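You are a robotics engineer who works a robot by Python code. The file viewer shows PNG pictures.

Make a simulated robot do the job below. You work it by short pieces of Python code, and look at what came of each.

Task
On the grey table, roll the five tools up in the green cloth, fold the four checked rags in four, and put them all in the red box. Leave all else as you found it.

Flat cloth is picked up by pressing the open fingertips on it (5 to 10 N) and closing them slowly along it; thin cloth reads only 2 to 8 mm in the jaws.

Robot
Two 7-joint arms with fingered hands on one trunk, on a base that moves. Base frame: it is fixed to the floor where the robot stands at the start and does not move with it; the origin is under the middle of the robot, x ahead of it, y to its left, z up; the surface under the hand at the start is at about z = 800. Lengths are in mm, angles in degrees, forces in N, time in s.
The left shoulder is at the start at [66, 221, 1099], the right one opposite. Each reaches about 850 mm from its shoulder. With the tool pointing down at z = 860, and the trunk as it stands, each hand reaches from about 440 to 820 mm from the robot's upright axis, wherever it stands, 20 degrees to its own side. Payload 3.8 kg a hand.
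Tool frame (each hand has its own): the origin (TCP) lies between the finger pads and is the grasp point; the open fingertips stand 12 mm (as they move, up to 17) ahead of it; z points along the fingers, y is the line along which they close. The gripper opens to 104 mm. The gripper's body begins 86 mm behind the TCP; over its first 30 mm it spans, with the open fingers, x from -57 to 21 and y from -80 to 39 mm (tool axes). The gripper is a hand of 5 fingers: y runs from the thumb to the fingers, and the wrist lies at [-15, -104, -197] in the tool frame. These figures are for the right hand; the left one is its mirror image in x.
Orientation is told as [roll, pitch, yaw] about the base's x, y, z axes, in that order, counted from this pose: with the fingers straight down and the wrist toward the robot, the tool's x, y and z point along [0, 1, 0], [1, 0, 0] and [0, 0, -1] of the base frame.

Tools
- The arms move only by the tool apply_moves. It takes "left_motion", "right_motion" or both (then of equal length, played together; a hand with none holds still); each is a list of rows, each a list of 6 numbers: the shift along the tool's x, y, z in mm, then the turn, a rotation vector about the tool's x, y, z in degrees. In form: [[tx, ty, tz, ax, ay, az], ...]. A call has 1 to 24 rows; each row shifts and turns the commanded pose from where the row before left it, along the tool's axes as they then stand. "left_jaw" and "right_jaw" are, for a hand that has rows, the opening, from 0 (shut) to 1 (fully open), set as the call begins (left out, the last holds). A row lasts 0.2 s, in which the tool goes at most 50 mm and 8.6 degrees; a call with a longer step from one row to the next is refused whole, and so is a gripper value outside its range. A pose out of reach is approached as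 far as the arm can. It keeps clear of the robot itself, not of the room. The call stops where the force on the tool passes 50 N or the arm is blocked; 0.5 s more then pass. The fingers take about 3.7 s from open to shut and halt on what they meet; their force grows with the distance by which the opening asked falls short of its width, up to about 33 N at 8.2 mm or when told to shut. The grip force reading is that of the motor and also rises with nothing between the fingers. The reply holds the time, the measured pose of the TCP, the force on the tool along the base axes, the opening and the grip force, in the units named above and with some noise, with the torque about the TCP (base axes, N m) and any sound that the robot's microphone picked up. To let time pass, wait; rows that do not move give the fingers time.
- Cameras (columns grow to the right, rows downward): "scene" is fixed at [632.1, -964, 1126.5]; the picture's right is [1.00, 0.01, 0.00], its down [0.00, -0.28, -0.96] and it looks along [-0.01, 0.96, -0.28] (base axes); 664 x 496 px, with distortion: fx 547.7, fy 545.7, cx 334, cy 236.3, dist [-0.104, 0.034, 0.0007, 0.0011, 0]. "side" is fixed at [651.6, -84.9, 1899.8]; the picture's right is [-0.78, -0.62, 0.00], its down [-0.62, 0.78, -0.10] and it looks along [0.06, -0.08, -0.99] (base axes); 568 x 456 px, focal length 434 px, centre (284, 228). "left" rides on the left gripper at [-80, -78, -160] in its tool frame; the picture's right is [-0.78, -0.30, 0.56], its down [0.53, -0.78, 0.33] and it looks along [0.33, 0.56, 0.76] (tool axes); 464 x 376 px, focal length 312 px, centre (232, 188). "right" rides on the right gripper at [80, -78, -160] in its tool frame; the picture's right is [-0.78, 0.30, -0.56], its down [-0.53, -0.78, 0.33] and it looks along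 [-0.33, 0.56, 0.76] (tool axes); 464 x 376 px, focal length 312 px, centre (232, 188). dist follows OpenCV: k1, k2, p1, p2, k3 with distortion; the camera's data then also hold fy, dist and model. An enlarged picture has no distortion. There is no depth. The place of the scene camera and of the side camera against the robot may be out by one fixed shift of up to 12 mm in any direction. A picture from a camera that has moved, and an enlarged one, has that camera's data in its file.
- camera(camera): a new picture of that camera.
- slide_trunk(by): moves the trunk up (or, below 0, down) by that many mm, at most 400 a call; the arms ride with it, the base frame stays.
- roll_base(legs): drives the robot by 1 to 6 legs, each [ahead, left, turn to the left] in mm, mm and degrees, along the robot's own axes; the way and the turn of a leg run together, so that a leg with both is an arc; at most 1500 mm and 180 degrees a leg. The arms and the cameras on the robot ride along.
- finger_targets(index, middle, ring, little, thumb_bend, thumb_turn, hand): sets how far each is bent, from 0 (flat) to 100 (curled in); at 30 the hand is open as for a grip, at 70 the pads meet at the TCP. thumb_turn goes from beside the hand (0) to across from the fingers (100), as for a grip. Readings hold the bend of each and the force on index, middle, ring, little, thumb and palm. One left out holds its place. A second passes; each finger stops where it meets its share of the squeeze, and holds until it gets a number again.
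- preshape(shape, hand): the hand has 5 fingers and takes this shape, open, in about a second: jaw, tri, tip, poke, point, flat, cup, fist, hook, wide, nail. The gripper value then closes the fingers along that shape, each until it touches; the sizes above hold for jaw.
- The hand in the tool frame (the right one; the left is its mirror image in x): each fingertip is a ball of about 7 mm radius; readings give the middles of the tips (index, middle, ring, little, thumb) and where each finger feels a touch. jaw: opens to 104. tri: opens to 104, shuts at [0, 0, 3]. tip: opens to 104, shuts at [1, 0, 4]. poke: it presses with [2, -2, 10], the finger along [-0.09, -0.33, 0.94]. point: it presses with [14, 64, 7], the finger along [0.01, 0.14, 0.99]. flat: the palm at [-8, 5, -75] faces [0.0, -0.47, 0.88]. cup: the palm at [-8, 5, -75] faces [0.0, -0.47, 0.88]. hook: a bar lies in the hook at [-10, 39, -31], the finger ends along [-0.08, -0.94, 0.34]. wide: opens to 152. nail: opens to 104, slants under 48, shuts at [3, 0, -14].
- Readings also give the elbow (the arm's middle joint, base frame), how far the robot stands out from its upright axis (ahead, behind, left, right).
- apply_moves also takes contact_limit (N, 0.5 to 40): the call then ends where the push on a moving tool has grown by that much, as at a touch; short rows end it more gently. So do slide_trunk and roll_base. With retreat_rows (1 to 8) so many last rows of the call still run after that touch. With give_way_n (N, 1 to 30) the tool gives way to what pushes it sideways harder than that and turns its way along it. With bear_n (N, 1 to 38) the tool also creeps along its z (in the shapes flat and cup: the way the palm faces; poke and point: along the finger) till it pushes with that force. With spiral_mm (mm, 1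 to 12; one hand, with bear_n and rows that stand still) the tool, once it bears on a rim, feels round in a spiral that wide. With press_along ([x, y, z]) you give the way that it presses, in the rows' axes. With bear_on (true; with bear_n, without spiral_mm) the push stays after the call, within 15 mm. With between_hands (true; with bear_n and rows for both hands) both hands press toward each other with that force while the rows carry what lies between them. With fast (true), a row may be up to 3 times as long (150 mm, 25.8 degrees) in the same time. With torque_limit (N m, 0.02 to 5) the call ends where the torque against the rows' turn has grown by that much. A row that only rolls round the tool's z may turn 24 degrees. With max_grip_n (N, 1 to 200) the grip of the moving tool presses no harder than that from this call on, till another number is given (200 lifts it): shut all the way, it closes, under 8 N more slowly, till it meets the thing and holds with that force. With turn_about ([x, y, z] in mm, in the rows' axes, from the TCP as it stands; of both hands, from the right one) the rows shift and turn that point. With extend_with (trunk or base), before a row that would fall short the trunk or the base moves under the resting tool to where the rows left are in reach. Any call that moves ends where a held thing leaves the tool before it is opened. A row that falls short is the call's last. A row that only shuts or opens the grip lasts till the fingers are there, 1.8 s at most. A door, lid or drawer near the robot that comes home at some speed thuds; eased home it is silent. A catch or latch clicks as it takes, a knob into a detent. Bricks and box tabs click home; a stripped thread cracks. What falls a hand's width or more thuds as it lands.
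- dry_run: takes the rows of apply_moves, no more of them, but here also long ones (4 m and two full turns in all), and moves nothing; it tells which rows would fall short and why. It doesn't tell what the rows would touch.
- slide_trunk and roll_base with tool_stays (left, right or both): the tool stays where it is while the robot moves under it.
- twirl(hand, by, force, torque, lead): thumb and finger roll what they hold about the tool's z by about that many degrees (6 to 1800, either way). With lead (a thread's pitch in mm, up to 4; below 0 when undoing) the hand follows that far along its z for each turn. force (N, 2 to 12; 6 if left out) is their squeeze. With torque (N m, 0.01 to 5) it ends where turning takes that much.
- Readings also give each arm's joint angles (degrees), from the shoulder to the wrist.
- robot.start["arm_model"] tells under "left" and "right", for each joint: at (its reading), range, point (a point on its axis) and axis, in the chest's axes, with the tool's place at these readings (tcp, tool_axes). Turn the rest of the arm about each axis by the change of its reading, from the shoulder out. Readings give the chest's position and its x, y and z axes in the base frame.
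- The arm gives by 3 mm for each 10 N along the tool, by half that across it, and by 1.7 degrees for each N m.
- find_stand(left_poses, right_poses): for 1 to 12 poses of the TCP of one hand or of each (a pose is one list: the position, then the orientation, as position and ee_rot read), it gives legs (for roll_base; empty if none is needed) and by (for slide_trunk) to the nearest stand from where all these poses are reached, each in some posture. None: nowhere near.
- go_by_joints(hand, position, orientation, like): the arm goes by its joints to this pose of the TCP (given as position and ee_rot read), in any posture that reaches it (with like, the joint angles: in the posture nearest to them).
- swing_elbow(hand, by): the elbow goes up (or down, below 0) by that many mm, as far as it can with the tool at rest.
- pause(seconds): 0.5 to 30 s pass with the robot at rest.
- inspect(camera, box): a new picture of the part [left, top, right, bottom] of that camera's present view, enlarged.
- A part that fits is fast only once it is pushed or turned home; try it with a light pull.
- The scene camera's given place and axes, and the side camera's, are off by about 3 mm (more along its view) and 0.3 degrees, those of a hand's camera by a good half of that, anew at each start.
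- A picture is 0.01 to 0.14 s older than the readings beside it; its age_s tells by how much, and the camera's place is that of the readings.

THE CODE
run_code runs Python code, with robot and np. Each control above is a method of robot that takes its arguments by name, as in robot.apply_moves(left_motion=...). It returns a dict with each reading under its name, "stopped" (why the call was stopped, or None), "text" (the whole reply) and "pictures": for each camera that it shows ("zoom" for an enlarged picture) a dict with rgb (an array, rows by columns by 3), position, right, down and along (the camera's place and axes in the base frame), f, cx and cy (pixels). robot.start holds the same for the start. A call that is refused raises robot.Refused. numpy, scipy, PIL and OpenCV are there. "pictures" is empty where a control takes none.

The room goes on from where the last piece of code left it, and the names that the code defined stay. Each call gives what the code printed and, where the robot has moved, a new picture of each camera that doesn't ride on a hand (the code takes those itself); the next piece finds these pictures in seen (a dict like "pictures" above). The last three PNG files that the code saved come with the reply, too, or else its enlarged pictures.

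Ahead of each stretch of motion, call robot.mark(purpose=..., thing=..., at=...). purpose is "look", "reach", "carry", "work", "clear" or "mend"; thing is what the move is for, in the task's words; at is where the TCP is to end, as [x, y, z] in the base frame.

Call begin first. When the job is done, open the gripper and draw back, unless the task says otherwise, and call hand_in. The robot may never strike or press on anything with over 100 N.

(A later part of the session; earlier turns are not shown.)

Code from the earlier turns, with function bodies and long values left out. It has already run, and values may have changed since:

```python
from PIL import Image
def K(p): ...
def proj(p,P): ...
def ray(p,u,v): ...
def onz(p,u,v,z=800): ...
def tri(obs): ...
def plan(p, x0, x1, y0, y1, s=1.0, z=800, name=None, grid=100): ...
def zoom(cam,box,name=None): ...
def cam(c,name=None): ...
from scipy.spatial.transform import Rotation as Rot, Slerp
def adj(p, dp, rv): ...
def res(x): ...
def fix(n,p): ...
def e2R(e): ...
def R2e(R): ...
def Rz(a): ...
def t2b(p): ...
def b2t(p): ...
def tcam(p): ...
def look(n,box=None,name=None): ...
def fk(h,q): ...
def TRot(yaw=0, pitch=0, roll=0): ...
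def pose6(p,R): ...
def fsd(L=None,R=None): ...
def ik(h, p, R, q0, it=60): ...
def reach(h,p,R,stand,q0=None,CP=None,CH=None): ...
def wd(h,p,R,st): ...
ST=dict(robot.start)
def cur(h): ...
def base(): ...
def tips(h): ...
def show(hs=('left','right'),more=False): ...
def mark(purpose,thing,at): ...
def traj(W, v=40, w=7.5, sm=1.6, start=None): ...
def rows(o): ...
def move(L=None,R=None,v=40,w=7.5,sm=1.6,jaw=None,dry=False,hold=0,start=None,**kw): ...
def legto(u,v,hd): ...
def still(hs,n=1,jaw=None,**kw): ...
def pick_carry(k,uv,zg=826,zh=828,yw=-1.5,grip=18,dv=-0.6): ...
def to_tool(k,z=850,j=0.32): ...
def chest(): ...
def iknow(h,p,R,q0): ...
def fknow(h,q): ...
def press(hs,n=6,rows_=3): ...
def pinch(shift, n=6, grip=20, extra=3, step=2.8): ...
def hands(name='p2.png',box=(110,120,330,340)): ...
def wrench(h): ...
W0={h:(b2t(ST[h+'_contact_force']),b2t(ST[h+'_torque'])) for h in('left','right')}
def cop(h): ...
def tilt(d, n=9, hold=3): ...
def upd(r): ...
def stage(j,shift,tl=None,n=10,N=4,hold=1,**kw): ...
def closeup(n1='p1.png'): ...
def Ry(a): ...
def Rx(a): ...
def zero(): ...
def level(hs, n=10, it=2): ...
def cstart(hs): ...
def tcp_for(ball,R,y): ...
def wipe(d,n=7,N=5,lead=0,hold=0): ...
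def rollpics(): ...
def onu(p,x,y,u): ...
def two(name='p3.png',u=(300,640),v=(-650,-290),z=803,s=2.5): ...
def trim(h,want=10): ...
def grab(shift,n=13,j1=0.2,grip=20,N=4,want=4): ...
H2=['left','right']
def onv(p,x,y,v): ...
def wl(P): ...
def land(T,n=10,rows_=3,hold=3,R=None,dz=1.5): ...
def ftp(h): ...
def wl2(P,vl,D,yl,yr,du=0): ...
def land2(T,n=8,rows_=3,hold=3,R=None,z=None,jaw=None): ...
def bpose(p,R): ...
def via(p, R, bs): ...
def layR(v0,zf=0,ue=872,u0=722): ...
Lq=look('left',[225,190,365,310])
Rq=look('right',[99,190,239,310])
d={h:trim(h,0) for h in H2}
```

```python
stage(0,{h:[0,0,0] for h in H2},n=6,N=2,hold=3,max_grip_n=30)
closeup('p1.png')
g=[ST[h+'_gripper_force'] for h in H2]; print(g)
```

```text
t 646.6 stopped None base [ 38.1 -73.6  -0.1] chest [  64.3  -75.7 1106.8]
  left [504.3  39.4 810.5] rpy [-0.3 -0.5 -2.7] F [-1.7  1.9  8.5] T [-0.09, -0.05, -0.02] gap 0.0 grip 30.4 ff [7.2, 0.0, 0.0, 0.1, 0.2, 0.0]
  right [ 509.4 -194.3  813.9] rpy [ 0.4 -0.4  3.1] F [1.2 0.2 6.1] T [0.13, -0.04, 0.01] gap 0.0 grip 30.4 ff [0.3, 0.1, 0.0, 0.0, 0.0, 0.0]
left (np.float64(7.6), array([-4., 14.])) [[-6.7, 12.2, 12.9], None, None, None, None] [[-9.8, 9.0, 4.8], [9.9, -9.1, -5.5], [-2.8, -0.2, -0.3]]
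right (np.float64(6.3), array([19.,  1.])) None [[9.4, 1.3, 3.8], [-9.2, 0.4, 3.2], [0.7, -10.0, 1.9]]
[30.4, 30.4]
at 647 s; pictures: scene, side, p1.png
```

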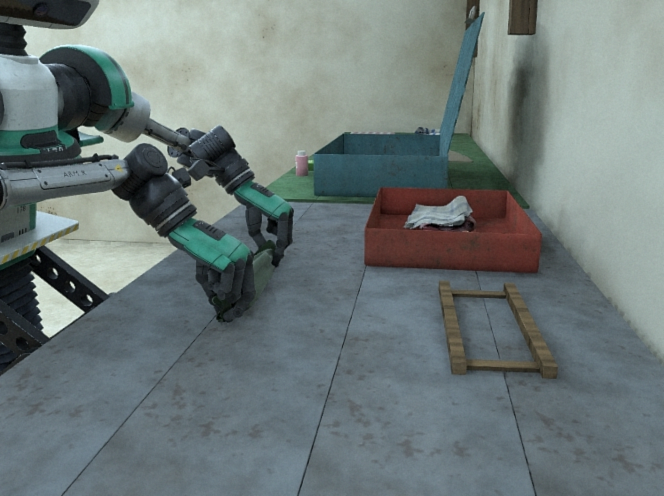

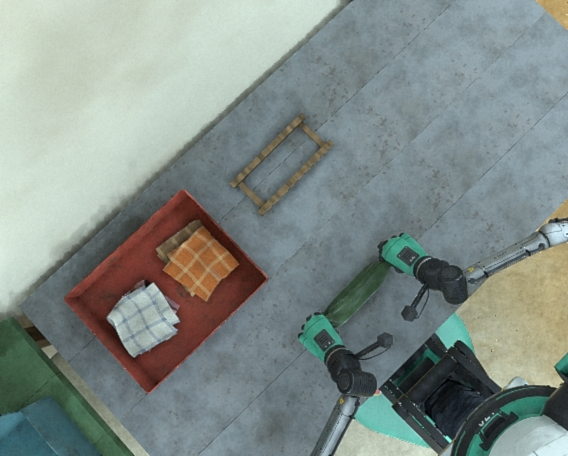

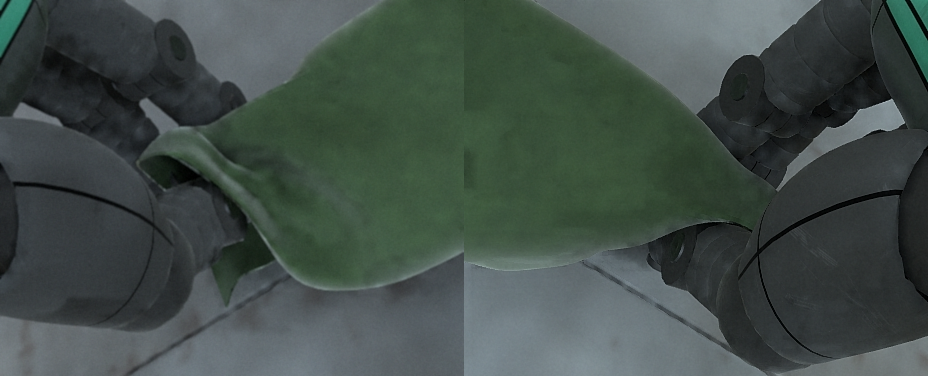

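```python
mark('carry','green cloth roll with the five tools',[724,363,835])
st=cstart(H2)
r=move(L=[([504,41,822],None),([504,43,838],None)],R=[([509,-196,826],None),([509,-198,842],None)],v=7,start=st,hold=3)
show(H2,True)
for h in H2: print(h,(b2t(ST[h+'_contact_force'])-W0[h][0]).round(1))
closeup('p1.png')
look('scene',[170,220,310,340],'p2.png')
```

```text
t 648.8 stopped None base [ 38.1 -73.7  -0.1] chest [  66.1  -75.8 1106.7]
  left [505.3  42.2 839.3] rpy [-0.2  0.  -2.8] F [-0.2 -1.7 -1.5] T [-0.06, 0.03, -0.03] gap 0.0 grip 29.5 ff [0.0, 0.0, 0.1, 0.0, 0.0, 0.1]
    tips [[-10.3, 11.1, 6.1], [10.4, -9.5, -4.2], [25.1, -4.0, -65.6], [37.1, -5.4, -69.6], [-3.4, 1.5, -0.5]] q [56.5, 49.9, -56.3, 130.7, 33.3, -88.1, 62.7] elbow [262.5 353.1 965.1]
  right [ 508.7 -198.4  842.4] rpy [ 0.3 -0.1  3. ] F [-0.3  1.9 -2.7] T [0.01, -0.08, -0.03] gap 0.0 grip 30.3 ff [0.1, 0.0, 0.1, 0.0, 0.0, 0.0]
    tips [[8.3, 2.0, 3.8], [-9.2, 0.4, 3.2], [-26.3, -4.5, -65.5], [-37.0, -5.1, -69.8], [0.7, -10.0, 1.9]] q [85.2, 57.0, -84.9, 130.5, 42.3, -77.4, 74.6] elbow [ 282.9 -525.1 1050. ]
left [-0.1 -2.2 -2.4]
right [ 0.   1.9 -2.5]
at 649 s; pictures: scene, side, p1.png, p2.png
```

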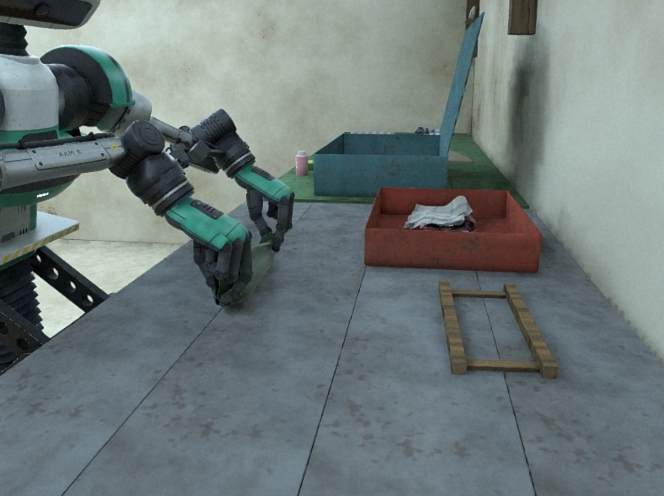

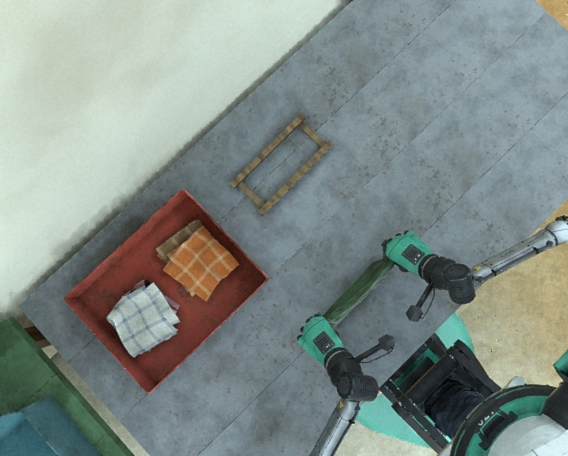

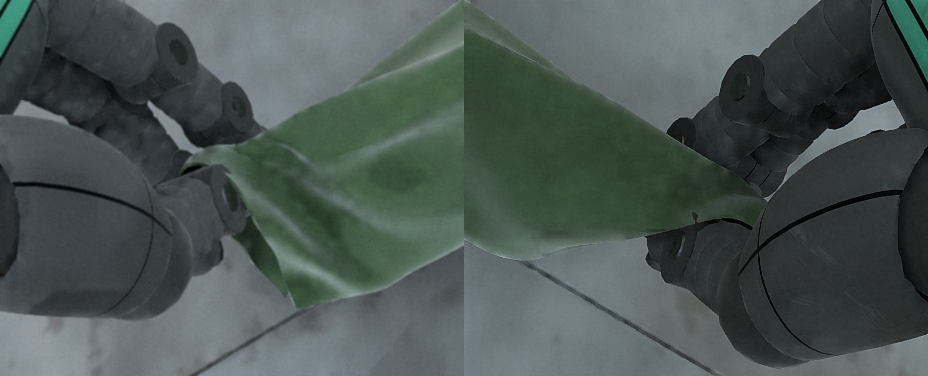

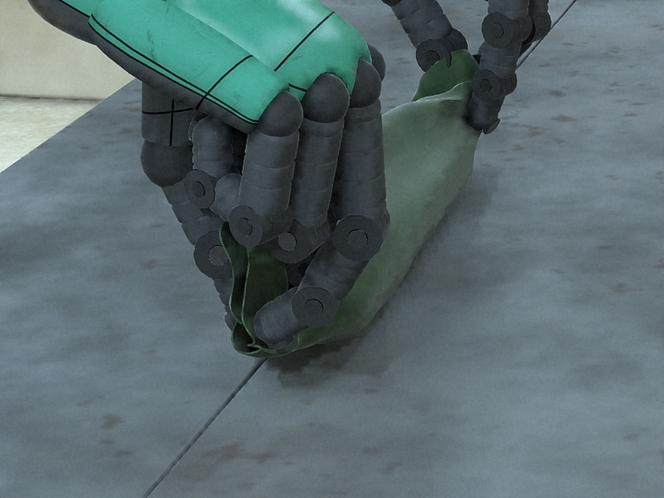

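```python
look('left',[215,205,295,305],'p1.png')
look('scene',[245,215,305,285],'p2.png')
Lp=look('left');Rp=look('right');Image.fromarray(np.hstack([Lp['rgb'],Rp['rgb']])).save('p3.png')
```

```text
at 649 s; pictures: p1.png, p2.png, p3.png
```

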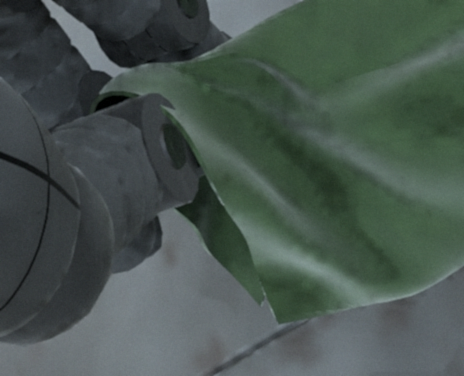

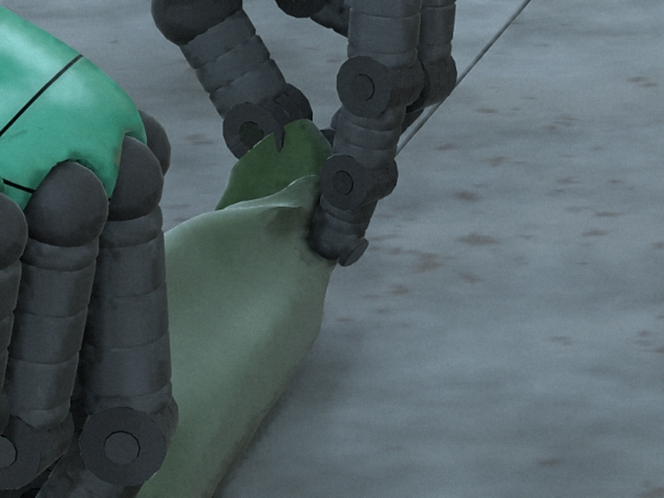

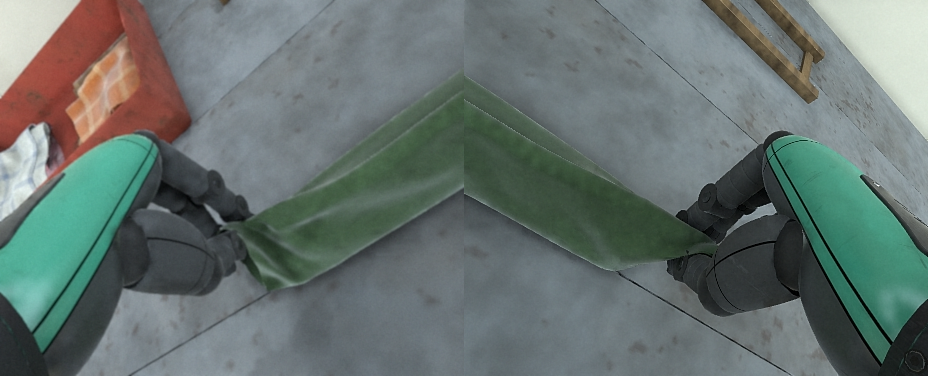

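```python
r=move(L=[([505,43.5,853],None)],R=[([509,-199.5,856],None)],v=7,hold=3)
def wt():
    print('t',ST['t'],[(h,(b2t(ST[h+'_contact_force'])-W0[h][0]).round(1).tolist(),ST[h+'_gripper_force'],np.array(ST[h+'_fingertips'])[[0,1,4]].tolist()) for h in H2])
show(H2); wt()
a=look('left',[195,175,335,305]); 
import time; time.sleep(1.5)
b=look('left',[195,175,335,305])
Image.fromarray(np.hstack([a['rgb'],b['rgb']])).save('p1.png')
look('scene',[170,210,310,340],'p2.png')
look('side',[285,215,425,350],'p3.png')
```

```text
t 650.3 stopped None base [ 38.1 -73.7  -0.1] chest [  66.2  -75.8 1106.7]
  left [505.3  43.3 852.7] rpy [-0.2  0.  -2.8] F [-0.5 -1.9 -2.2] T [-0.08, -0.03, -0.05] gap 0.0 grip 30.4 ff [0.1, 0.0, 0.0, 0.0, 0.0, 0.0]
  right [ 509.5 -199.1  856.2] rpy [ 0.3 -0.1  3.1] F [-0.3  2.1 -3.4] T [0.06, -0.12, -0.02] gap 0.0 grip 30.0 ff [0.0, 0.0, 0.0, 0.1, 0.0, 0.0]
t 650.3 [('left', [-0.5, -2.4, -3.1], 30.4, [[-10.3, 11.1, 6.1], [10.4, -9.5, -4.2], [-3.4, 1.5, -0.5]]), ('right', [-0.0, 2.1, -3.2], 30.0, [[8.3, 2.0, 3.8], [-9.2, 0.4, 3.2], [0.7, -10.0, 1.9]])]
at 650 s; pictures: scene, side, p1.png, p2.png, p3.png
```

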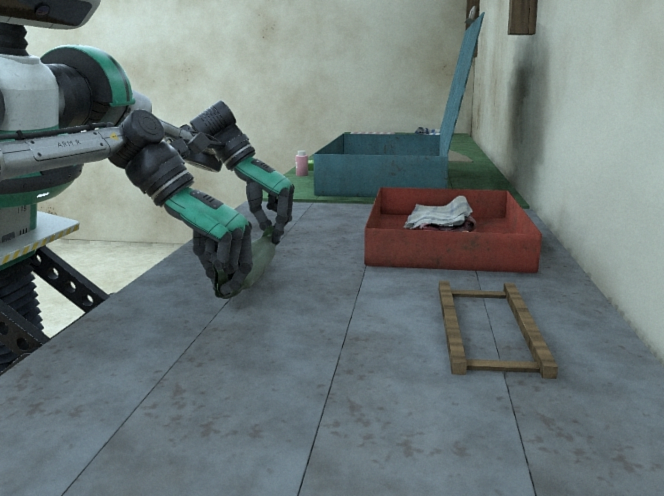

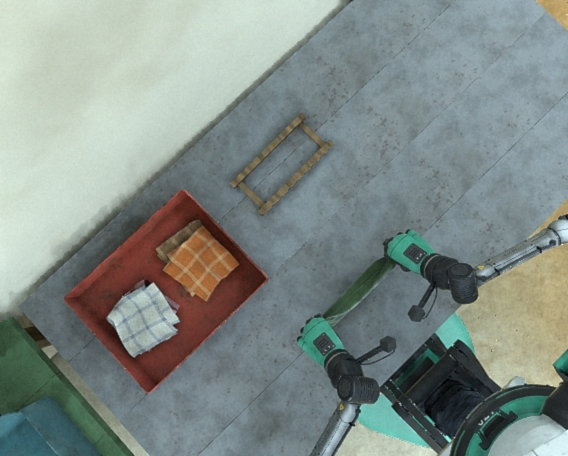

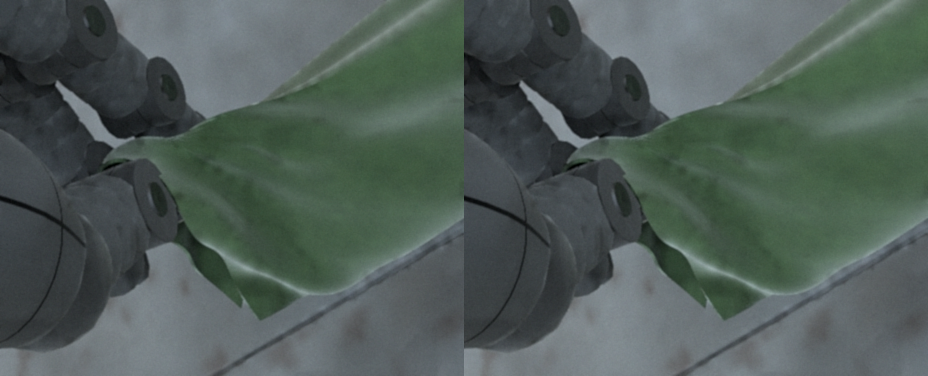

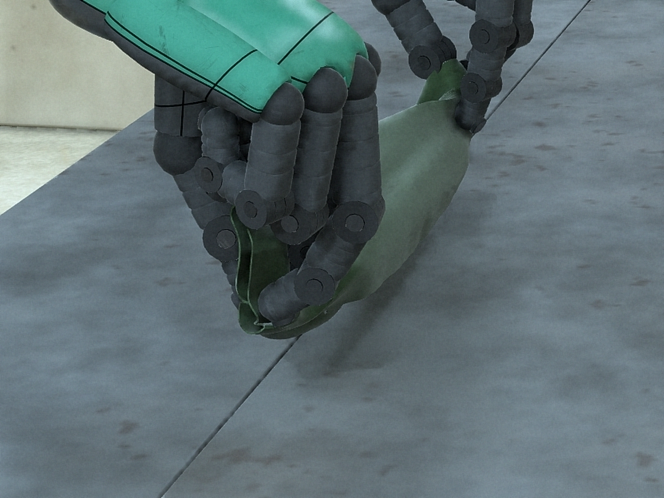

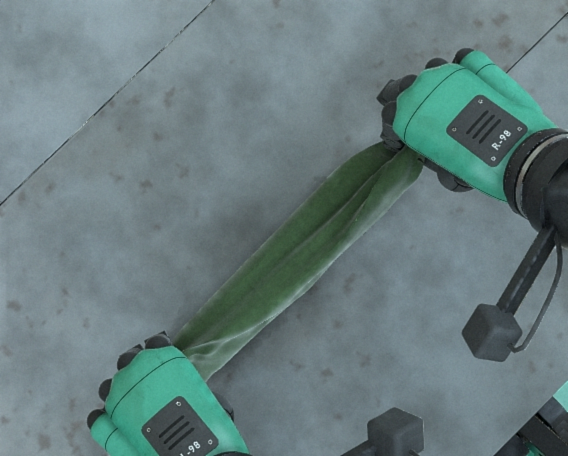

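```python
BS=(115,130,0.0)
mark('carry','green cloth roll with the five tools',[582,247,853])
r=upd(robot.roll_base(legs=[legto(*BS)])); print(r['stopped']); show(H2); wt()
Lp=look('left');Rp=look('right');Image.fromarray(np.hstack([Lp['rgb'],Rp['rgb']])).save('p1.png')
Sc=look('scene',[250,170,400,290],'p2.png')
Sb=look('side',[130,230,330,430]); plan(Sb,520,800,-40,440,2,z=835,grid=20,name='p3.png')
```

```text
None
t 664.6 stopped None base [116.  124.5   0.2] chest [ 144.8  129.8 1106.6]
  left [583.1 250.3 851.8] rpy [-0.4 -0.  -2.5] F [ 0.1 -1.9 -2. ] T [-0.07, 0.05, -0.03] gap 0.0 grip 30.4 ff [0.1, 0.1, 0.0, 0.0, 0.0, 0.0]
  right [588.    7.7 855. ] rpy [0.1 0.  3.3] F [-0.5  3.3 -2.7] T [-0.08, -0.11, -0.07] gap 0.0 grip 29.9 ff [0.0, 0.0, 0.0, 0.0, 0.1, 0.0]
t 664.6 [('left', [0.1, -2.4, -2.9], 30.4, [[-10.3, 11.1, 6.1], [10.4, -9.5, -4.2], [-3.4, 1.5, -0.5]]), ('right', [-0.2, 3.3, -2.5], 29.9, [[8.3, 2.0, 3.8], [-9.2, 0.4, 3.2], [0.7, -10.0, 1.9]])]
at 665 s; pictures: scene, side, p1.png, p2.png, p3.png
```

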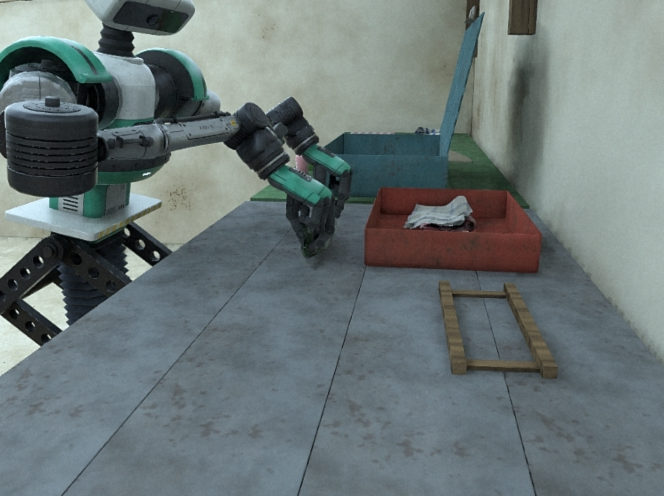

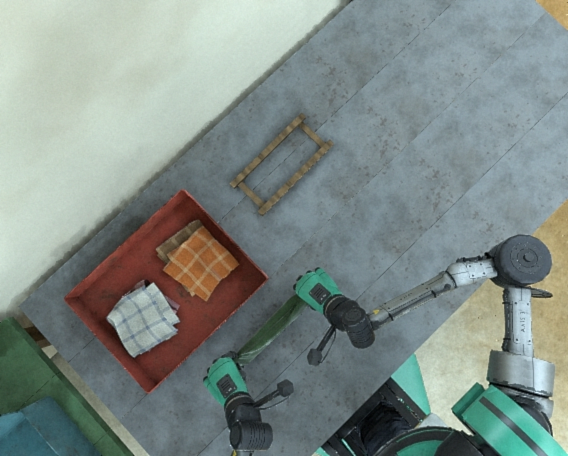

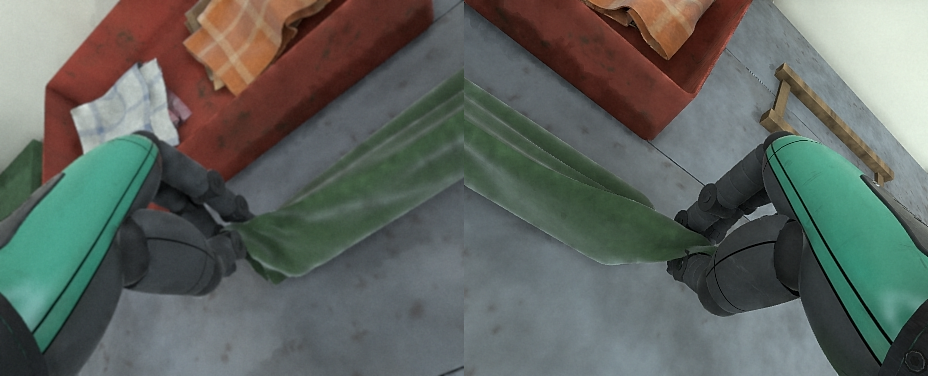

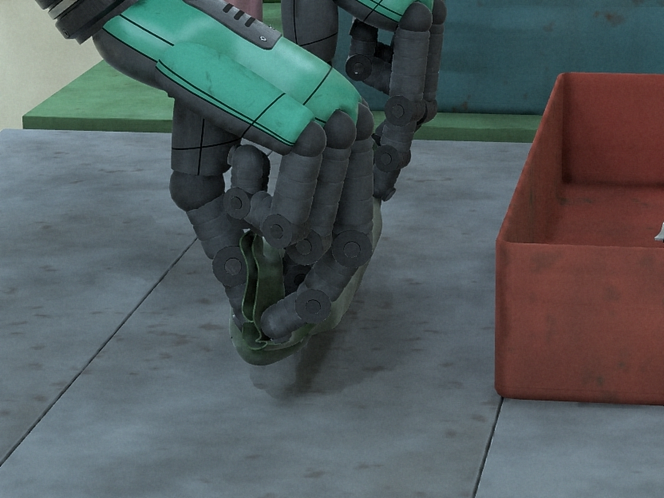

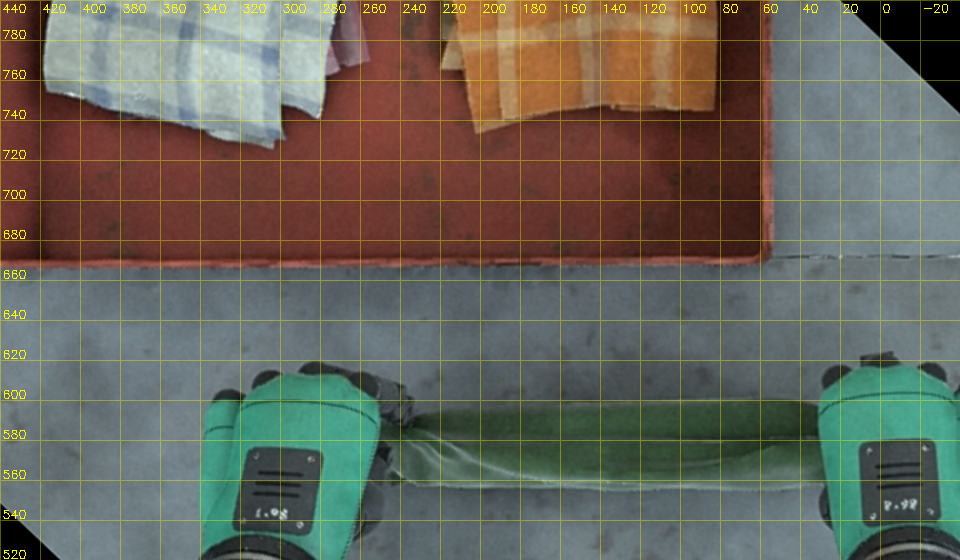

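```python
pl,Rl=cur('left'); pr,Rr=cur('right')
def both(P):  # (u,v_left,z_left,pitch)
    return [([u,v,z],Ry(a)@Rl) for u,v,z,a in P],[([u+2.5,v-242.8,z+3.3],Ry(a)@Rr) for u,v,z,a in P]
Lw,Rw=both([(590,272,895,3),(622,322,932,8),(685,360,938,13),(713,366,915,15)])
L2,R2=both([(714,366,860,15),(720,366,833,15)])
t=move(L=Lw+L2,R=Rw+R2,dry=True)
if 'every row' in t:
    mark('carry','green cloth roll with the five tools',[720,366,833])
    r=move(L=Lw,R=Rw,v=18,hold=2)
    show(H2); wt()
Lp=look('left');Rp=look('right');Image.fromarray(np.hstack([Lp['rgb'],Rp['rgb']])).save('p1.png')
Sc=look('scene',[340,150,480,270],'p2.png')
Sb=look('side',[90,200,290,420]); plan(Sb,640,860,40,450,2.2,z=885,grid=20,name='p3.png')
```

```text
10 rows: ['every row is in reach']
t 669.0 stopped None base [115.9 124.2   0.2] chest [ 143.2  127.1 1107.4]
  left [712.6 362.3 915.4] rpy [-1.  14.9 -2.8] F [-0.2 -2.  -1.8] T [-0.05, 0.01, -0.03] gap 0.0 grip 29.7 ff [0.1, 0.0, 0.0, 0.0, 0.0, 0.0]
  right [713.5 121.6 918.4] rpy [ 1.1 14.9  3.4] F [-0.2  2.1 -3.3] T [0.02, -0.11, -0.03] gap 0.0 grip 29.7 ff [0.0, 0.0, 0.1, 0.0, 0.1, 0.0]
t 669.0 [('left', [-0.2, -2.4, -2.7], 29.7, [[-10.3, 11.1, 6.1], [10.1, -12.0, -3.8], [-3.4, 1.5, -0.5]]), ('right', [0.1, 2.1, -3.1], 29.7, [[8.3, 2.0, 3.8], [-9.2, 0.4, 3.2], [0.7, -10.0, 1.9]])]
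at 669 s; pictures: scene, side, p1.png, p2.png, p3.png
```

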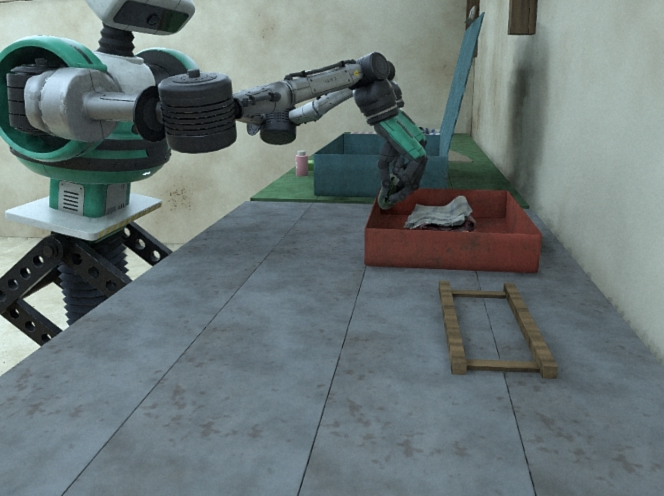

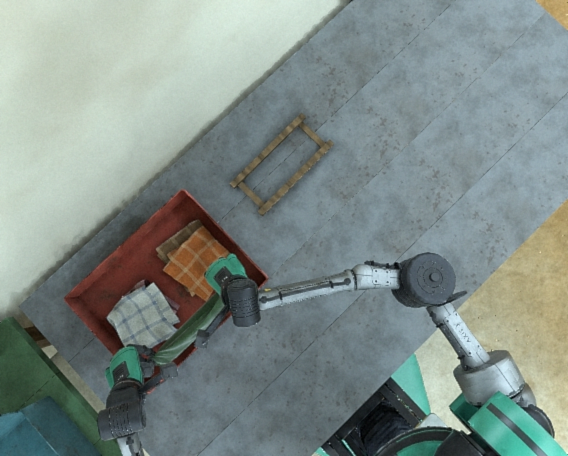

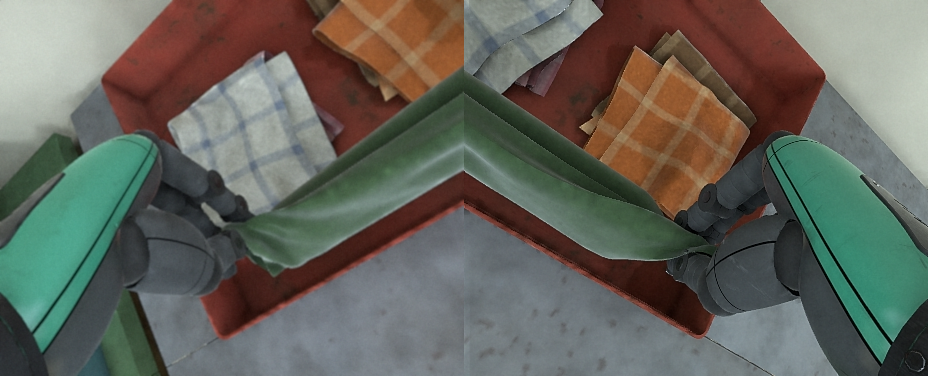

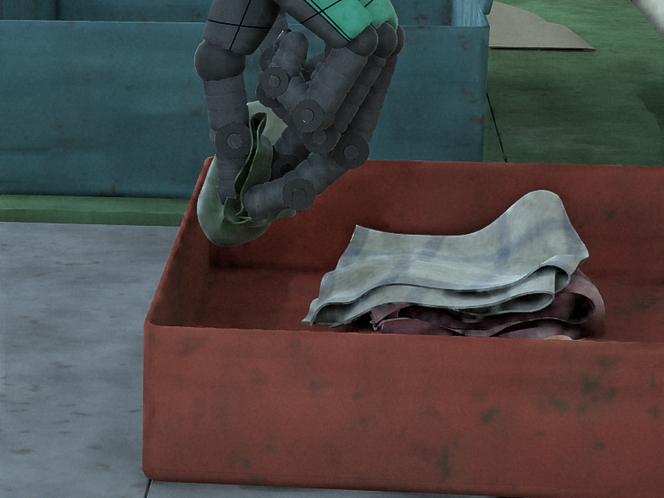

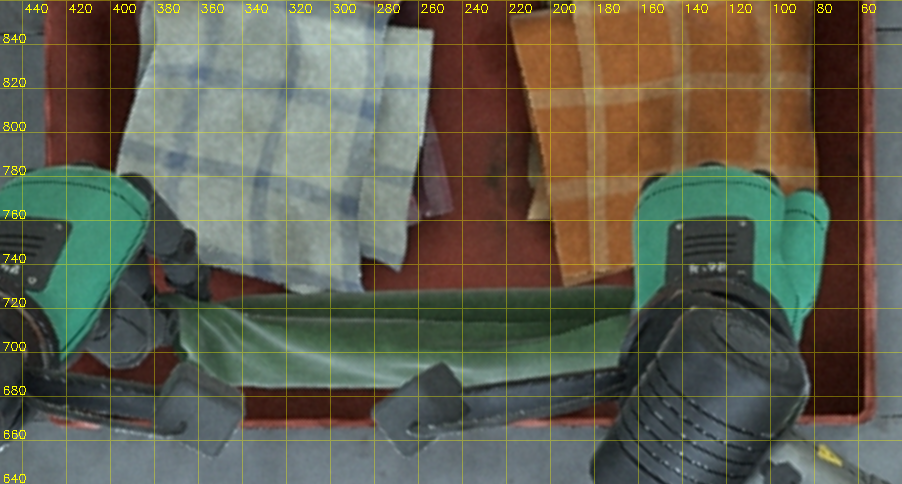

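```python
pl,Rl=cur('left'); pr,Rr=cur('right')
Lw=[([713,362.5,862],None),([718,361.5,832],None)]; Rw=[([714,121.6,865.3],None),([719,122.6,835.5],None)]
r=move(L=Lw,R=Rw,v=12,hold=2,contact_limit=9)
show(H2); wt()
Lp=look('left');Rp=look('right');Image.fromarray(np.hstack([Lp['rgb'],Rp['rgb']])).save('p1.png')
Sb=look('side',[90,200,290,420]); plan(Sb,640,860,40,450,2.2,z=830,grid=20,name='p3.png')
```

```text
t 673.6 stopped None base [115.9 124.2   0.2] chest [ 143.3  126.9 1106.7]
  left [717.  363.1 833.5] rpy [-0.9 14.8 -2.8] F [ 0.2 -1.5 -0.1] T [-0.05, 0.02, -0.01] gap 0.0 grip 29.8 ff [0.0, 0.0, 0.1, 0.0, 0.0, 0.0]
  right [719.8 121.9 835.9] rpy [ 1.1 14.8  3.3] F [-0.3  1.6 -2.3] T [-0.0, -0.11, -0.03] gap 0.0 grip 29.3 ff [0.0, 0.1, 0.1, 0.0, 0.1, 0.0]
t 673.6 [('left', [0.3, -2.0, -1.0], 29.8, [[-10.3, 11.1, 6.1], [10.1, -12.0, -3.8], [-3.4, 1.5, -0.5]]), ('right', [-0.0, 1.6, -2.1], 29.3, [[8.3, 2.0, 3.8], [-9.2, 0.4, 3.2], [0.7, -10.0, 1.9]])]
at 674 s; pictures: scene, side, p1.png, p3.png
```

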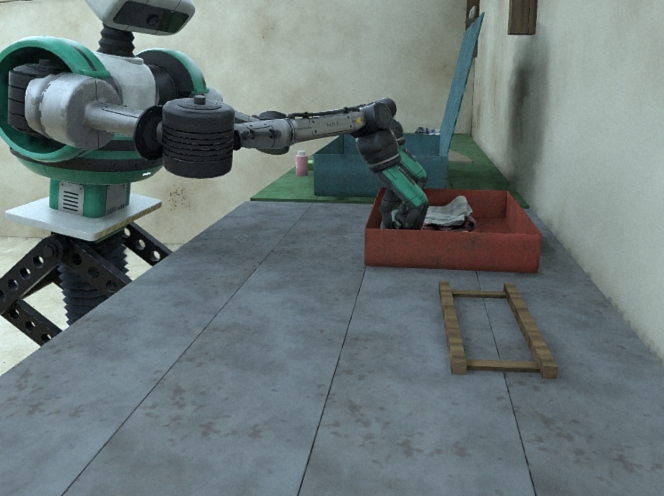

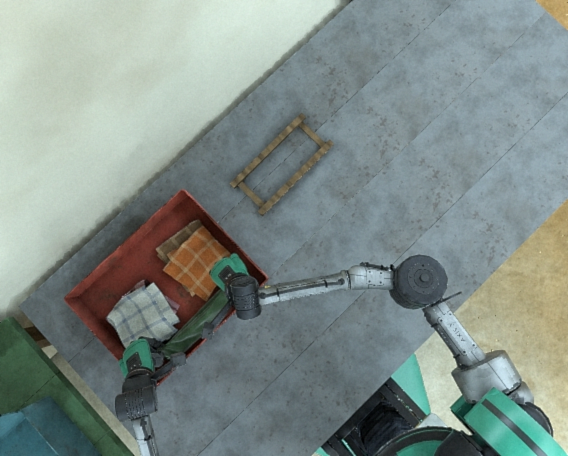

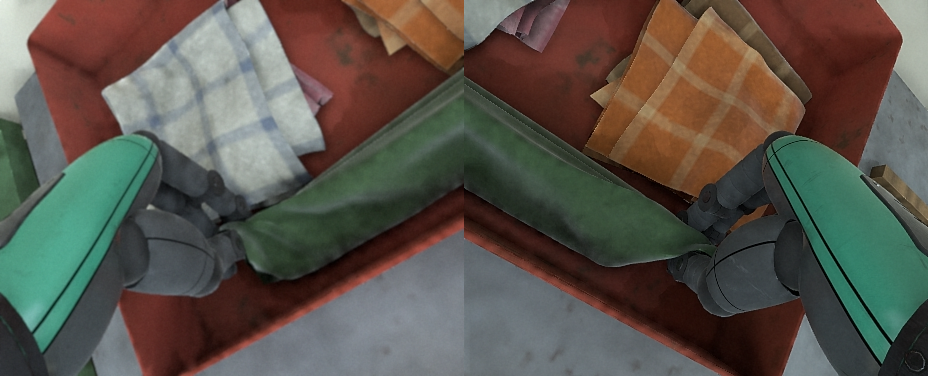

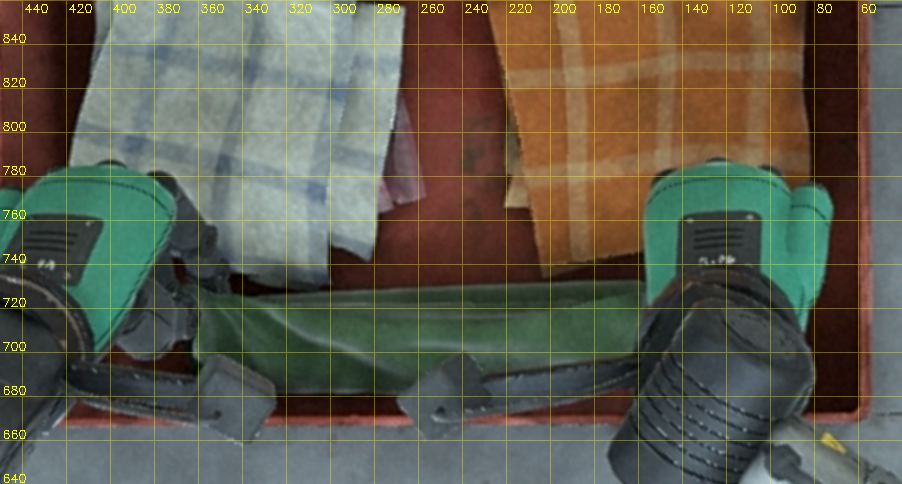

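```python
r=move(L=[([717.5,360.5,824],None)],R=[([720,124,825.5],None)],v=5,hold=3,contact_limit=6)
show(H2); wt()
closeup('p1.png')
```

```text
t 675.3 stopped None base [115.9 124.2   0.2] chest [ 143.   126.9 1106.7]
  left [717.2 361.  824.1] rpy [-0.9 14.9 -2.8] F [0.4 0.3 0.6] T [-0.09, 0.04, -0.02] gap 0.0 grip 30.4 ff [0.0, 0.0, 0.0, 0.0, 0.1, 0.0]
  right [719.  124.3 826. ] rpy [ 1.1 14.9  3.3] F [-0.5 -0.2 -1. ] T [0.03, -0.14, -0.02] gap 0.0 grip 29.9 ff [0.0, 0.1, 0.0, 0.1, 0.1, 0.1]
t 675.3 [('left', [0.4, -0.2, -0.3], 30.4, [[-10.3, 11.1, 6.1], [10.1, -12.0, -3.8], [-3.4, 1.5, -0.5]]), ('right', [-0.2, -0.1, -0.8], 29.9, [[8.3, 2.0, 3.8], [-9.2, 0.4, 3.2], [0.7, -10.0, 1.9]])]
at 677 s; pictures: scene, side, p1.png
```

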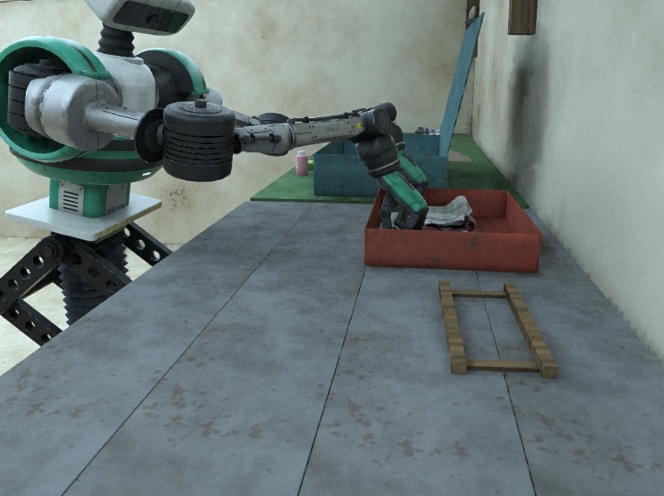

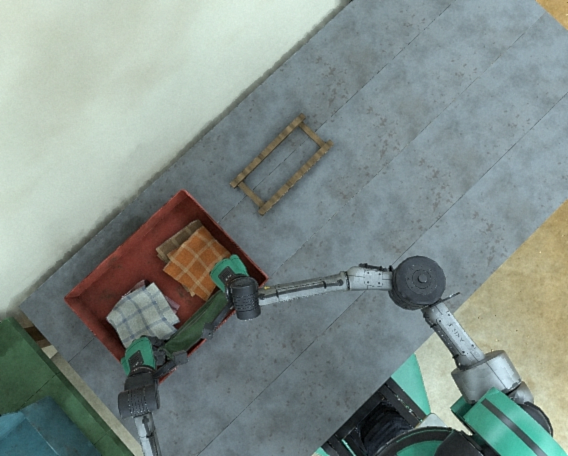

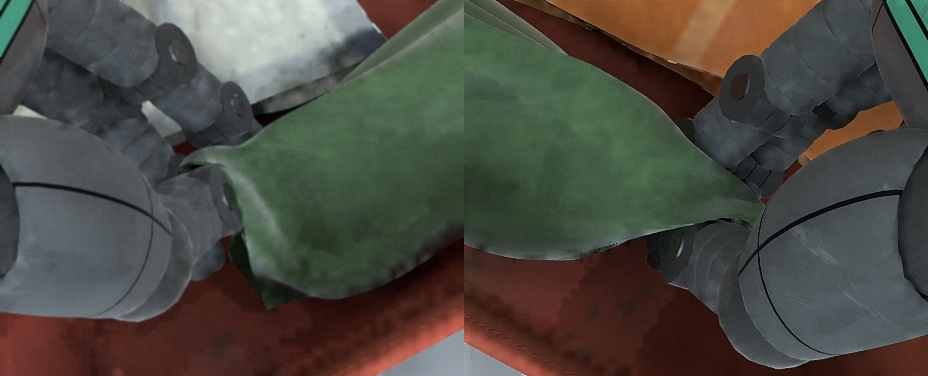

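```python
mark('clear','green cloth roll with the five tools',[712,388,910])
pl,Rl=cur('left'); pr,Rr=cur('right')
r=move(L=[(pl+[0,0.5,1.5],None)],R=[(pr+[0,-0.5,1.5],None)],v=2,jaw=0.2,hold=2)
show(H2)
Rx=lambda a: Rot.from_euler('x',a,degrees=True).as_matrix()
P=[(0,13,8,4),(-1,26,19,8),(-3,28,45,7),(-5,27,86,4)]
Lw=[(pl+[du,dv,dz],Rx(a)@Rl) for du,dv,dz,a in P]; Rw=[(pr+[du,-dv,dz],Rx(-a)@Rr) for du,dv,dz,a in P]
t=move(L=Lw,R=Rw,dry=True)
if 'every row' in t:
    r=move(L=Lw,R=Rw,v=10,contact_limit=6)
show(H2); wt()
Lp=look('left');Rp=look('right');Image.fromarray(np.hstack([Lp['rgb'],Rp['rgb']])).save('p1.png')
Sc=look('scene',[340,150,480,270],'p2.png')
Sb=look('side',[50,175,290,420]); plan(Sb,640,980,40,450,2.2,z=830,grid=0,name='p3.png')
```

```text
t 679.0 stopped None base [115.9 124.2   0.2] chest [ 143.   126.9 1106.7]
  left [717.6 361.2 826. ] rpy [-0.9 14.8 -2.7] F [0.1 0.5 0.5] T [-0.09, 0.04, -0.02] gap 20.2 grip 0.0 ff [0.0, 0.1, 0.0, 0.0, 0.0, 0.0]
  right [719.7 123.5 827.2] rpy [ 1.1 14.9  3.3] F [-1.1 -0.4 -1.1] T [0.07, -0.17, -0.01] gap 22.1 grip 0.1 ff [0.0, 0.1, 0.0, 0.0, 0.1, 0.1]
5 rows: ['every row is in reach']
t 684.7 stopped None base [115.9 124.2   0.2] chest [ 143.2  127.  1105.7]
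  left [712.3 388.  909.6] rpy [ 3.6 15.1 -1.7] F [0.3 0.5 0.5] T [-0.07, 0.07, -0.02] gap 20.2 grip 0.1 ff [0.0, 0.0, 0.0, 0.0, 0.0, 0.0]
  right [713.6  97.3 912.7] rpy [-3.1 15.   2.4] F [-0.9 -0.6 -0.7] T [0.09, -0.15, 0.0] gap 22.1 grip 0.1 ff [0.0, 0.0, 0.1, 0.1, 0.0, 0.0]
t 684.7 [('left', [0.4, -0.0, -0.4], 0.1, [[-8.6, 17.3, 4.1], [7.5, 16.7, 4.2], [0.0, -19.7, 3.8]]), ('right', [-0.6, -0.6, -0.5], 0.1, [[8.8, 17.8, 4.4], [-8.9, 17.7, 4.1], [0.0, -19.2, 3.4]])]
at 685 s; pictures: scene, side, p1.png, p2.png, p3.png
```

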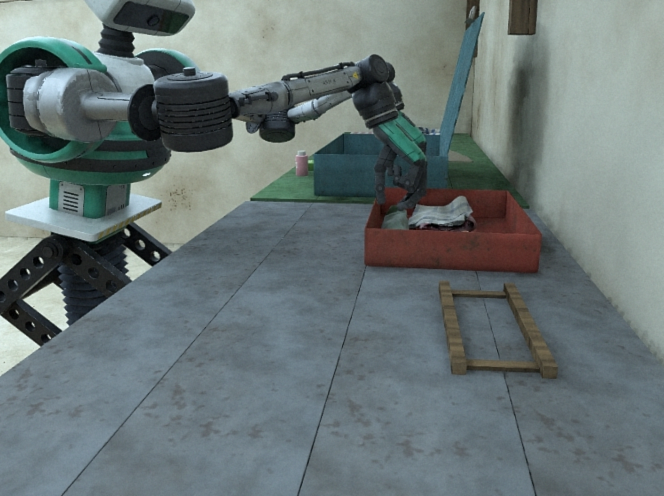

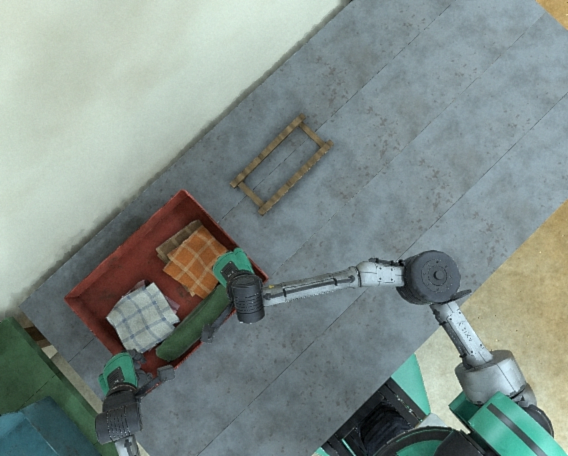

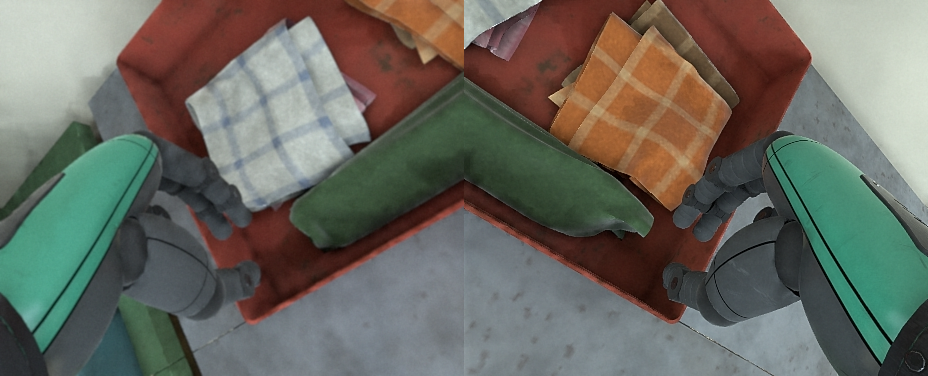

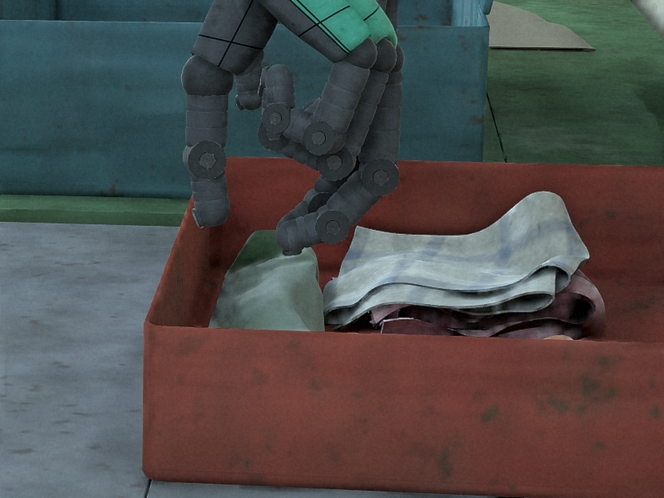

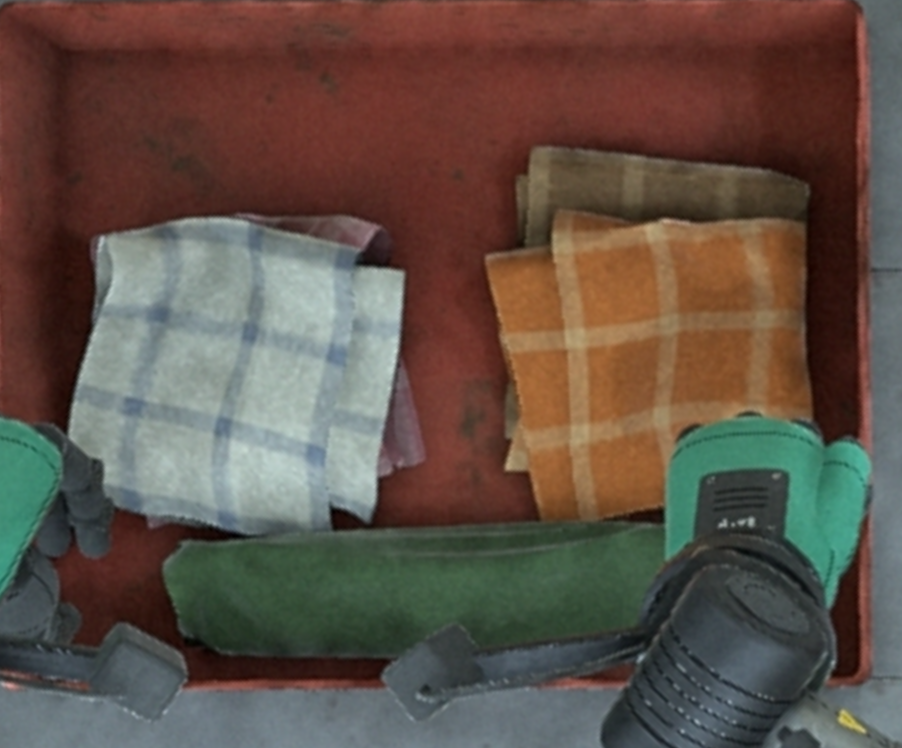

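```python
a=look('left',[270,160,400,270]); b=look('right',[80,150,210,260])
Image.fromarray(np.hstack([a['rgb'],b['rgb']])).save('p1.png')
a=look('left',[170,0,400,220]); b=look('right',[70,0,300,220])
Image.fromarray(np.hstack([a['rgb'],b['rgb']])).save('p2.png')
Sc=look('scene',[398,185,488,240],'p3.png')
```

```text
at 685 s; pictures: p1.png, p2.png, p3.png
```

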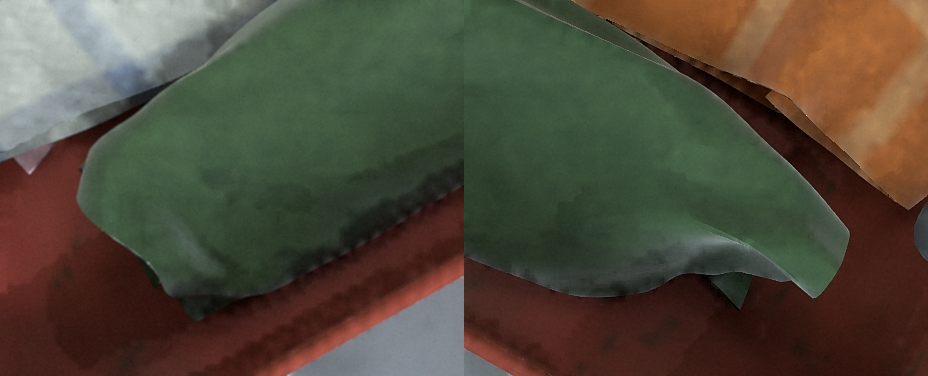

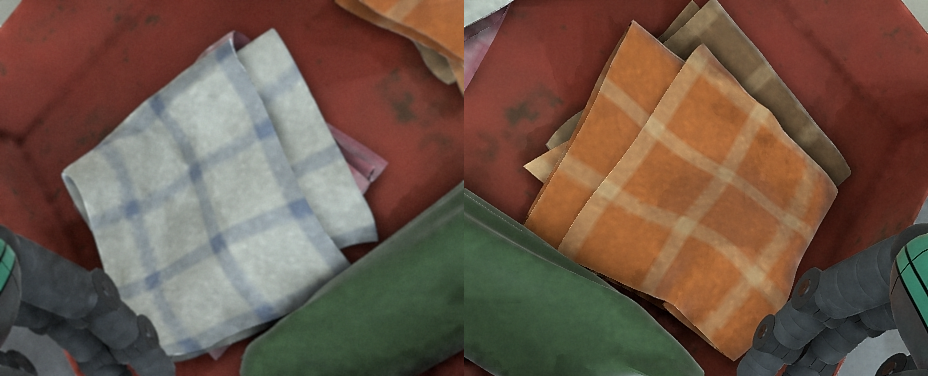

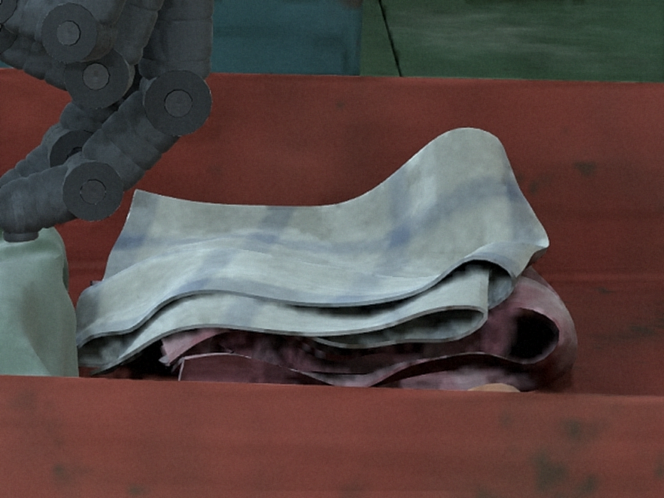

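```python
Rpat=Rx(8)@TRot(-2,0)
Lw=[([790,383,912],Rx(6)@Ry(6)@TRot(-2,0)),([838,378,885],Rpat)]
Rw=[([665,50,955],Ry(7)@TRot(2,0)),([600,0,975],TRot(2,0))]
t=move(L=Lw+[([838,378,826],Rpat)],R=Rw+[Rw[-1]],dry=True)
if 'every row' in t:
    mark('work','white checked rag',[838,378,828])
    r=move(L=Lw,R=Rw,v=34,jaw={'right':0.8})
    zero()
    land2({'left':[838,378]},n=7,rows_=4,hold=7,R={'left':Rpat},z={'left':828})
look('scene',[398,175,508,245],'p1.png'); look('left',name='p2.png')
```

```text
8 rows: ['every row is in reach']
t 689.3 stopped None base [115.9 124.2   0.2] chest [ 143.   127.  1105.8]
  left [838.3 377.9 831.2] rpy [ 8.   0.5 -1.8] F [0.1 0.7 1.6] T [-0.11, 0.11, -0.04] gap 20.2 grip 0.1 ff [0.0, 0.1, 0.0, 0.1, 0.1, 0.1]
left (np.float64(0.4), array([-69., -49.])) [[855.3, 369.4, 825.8], [855.2, 385.4, 827.9], [818.6, 379.1, 827.6]]
at 690 s; pictures: scene, side, p1.png, p2.png
```

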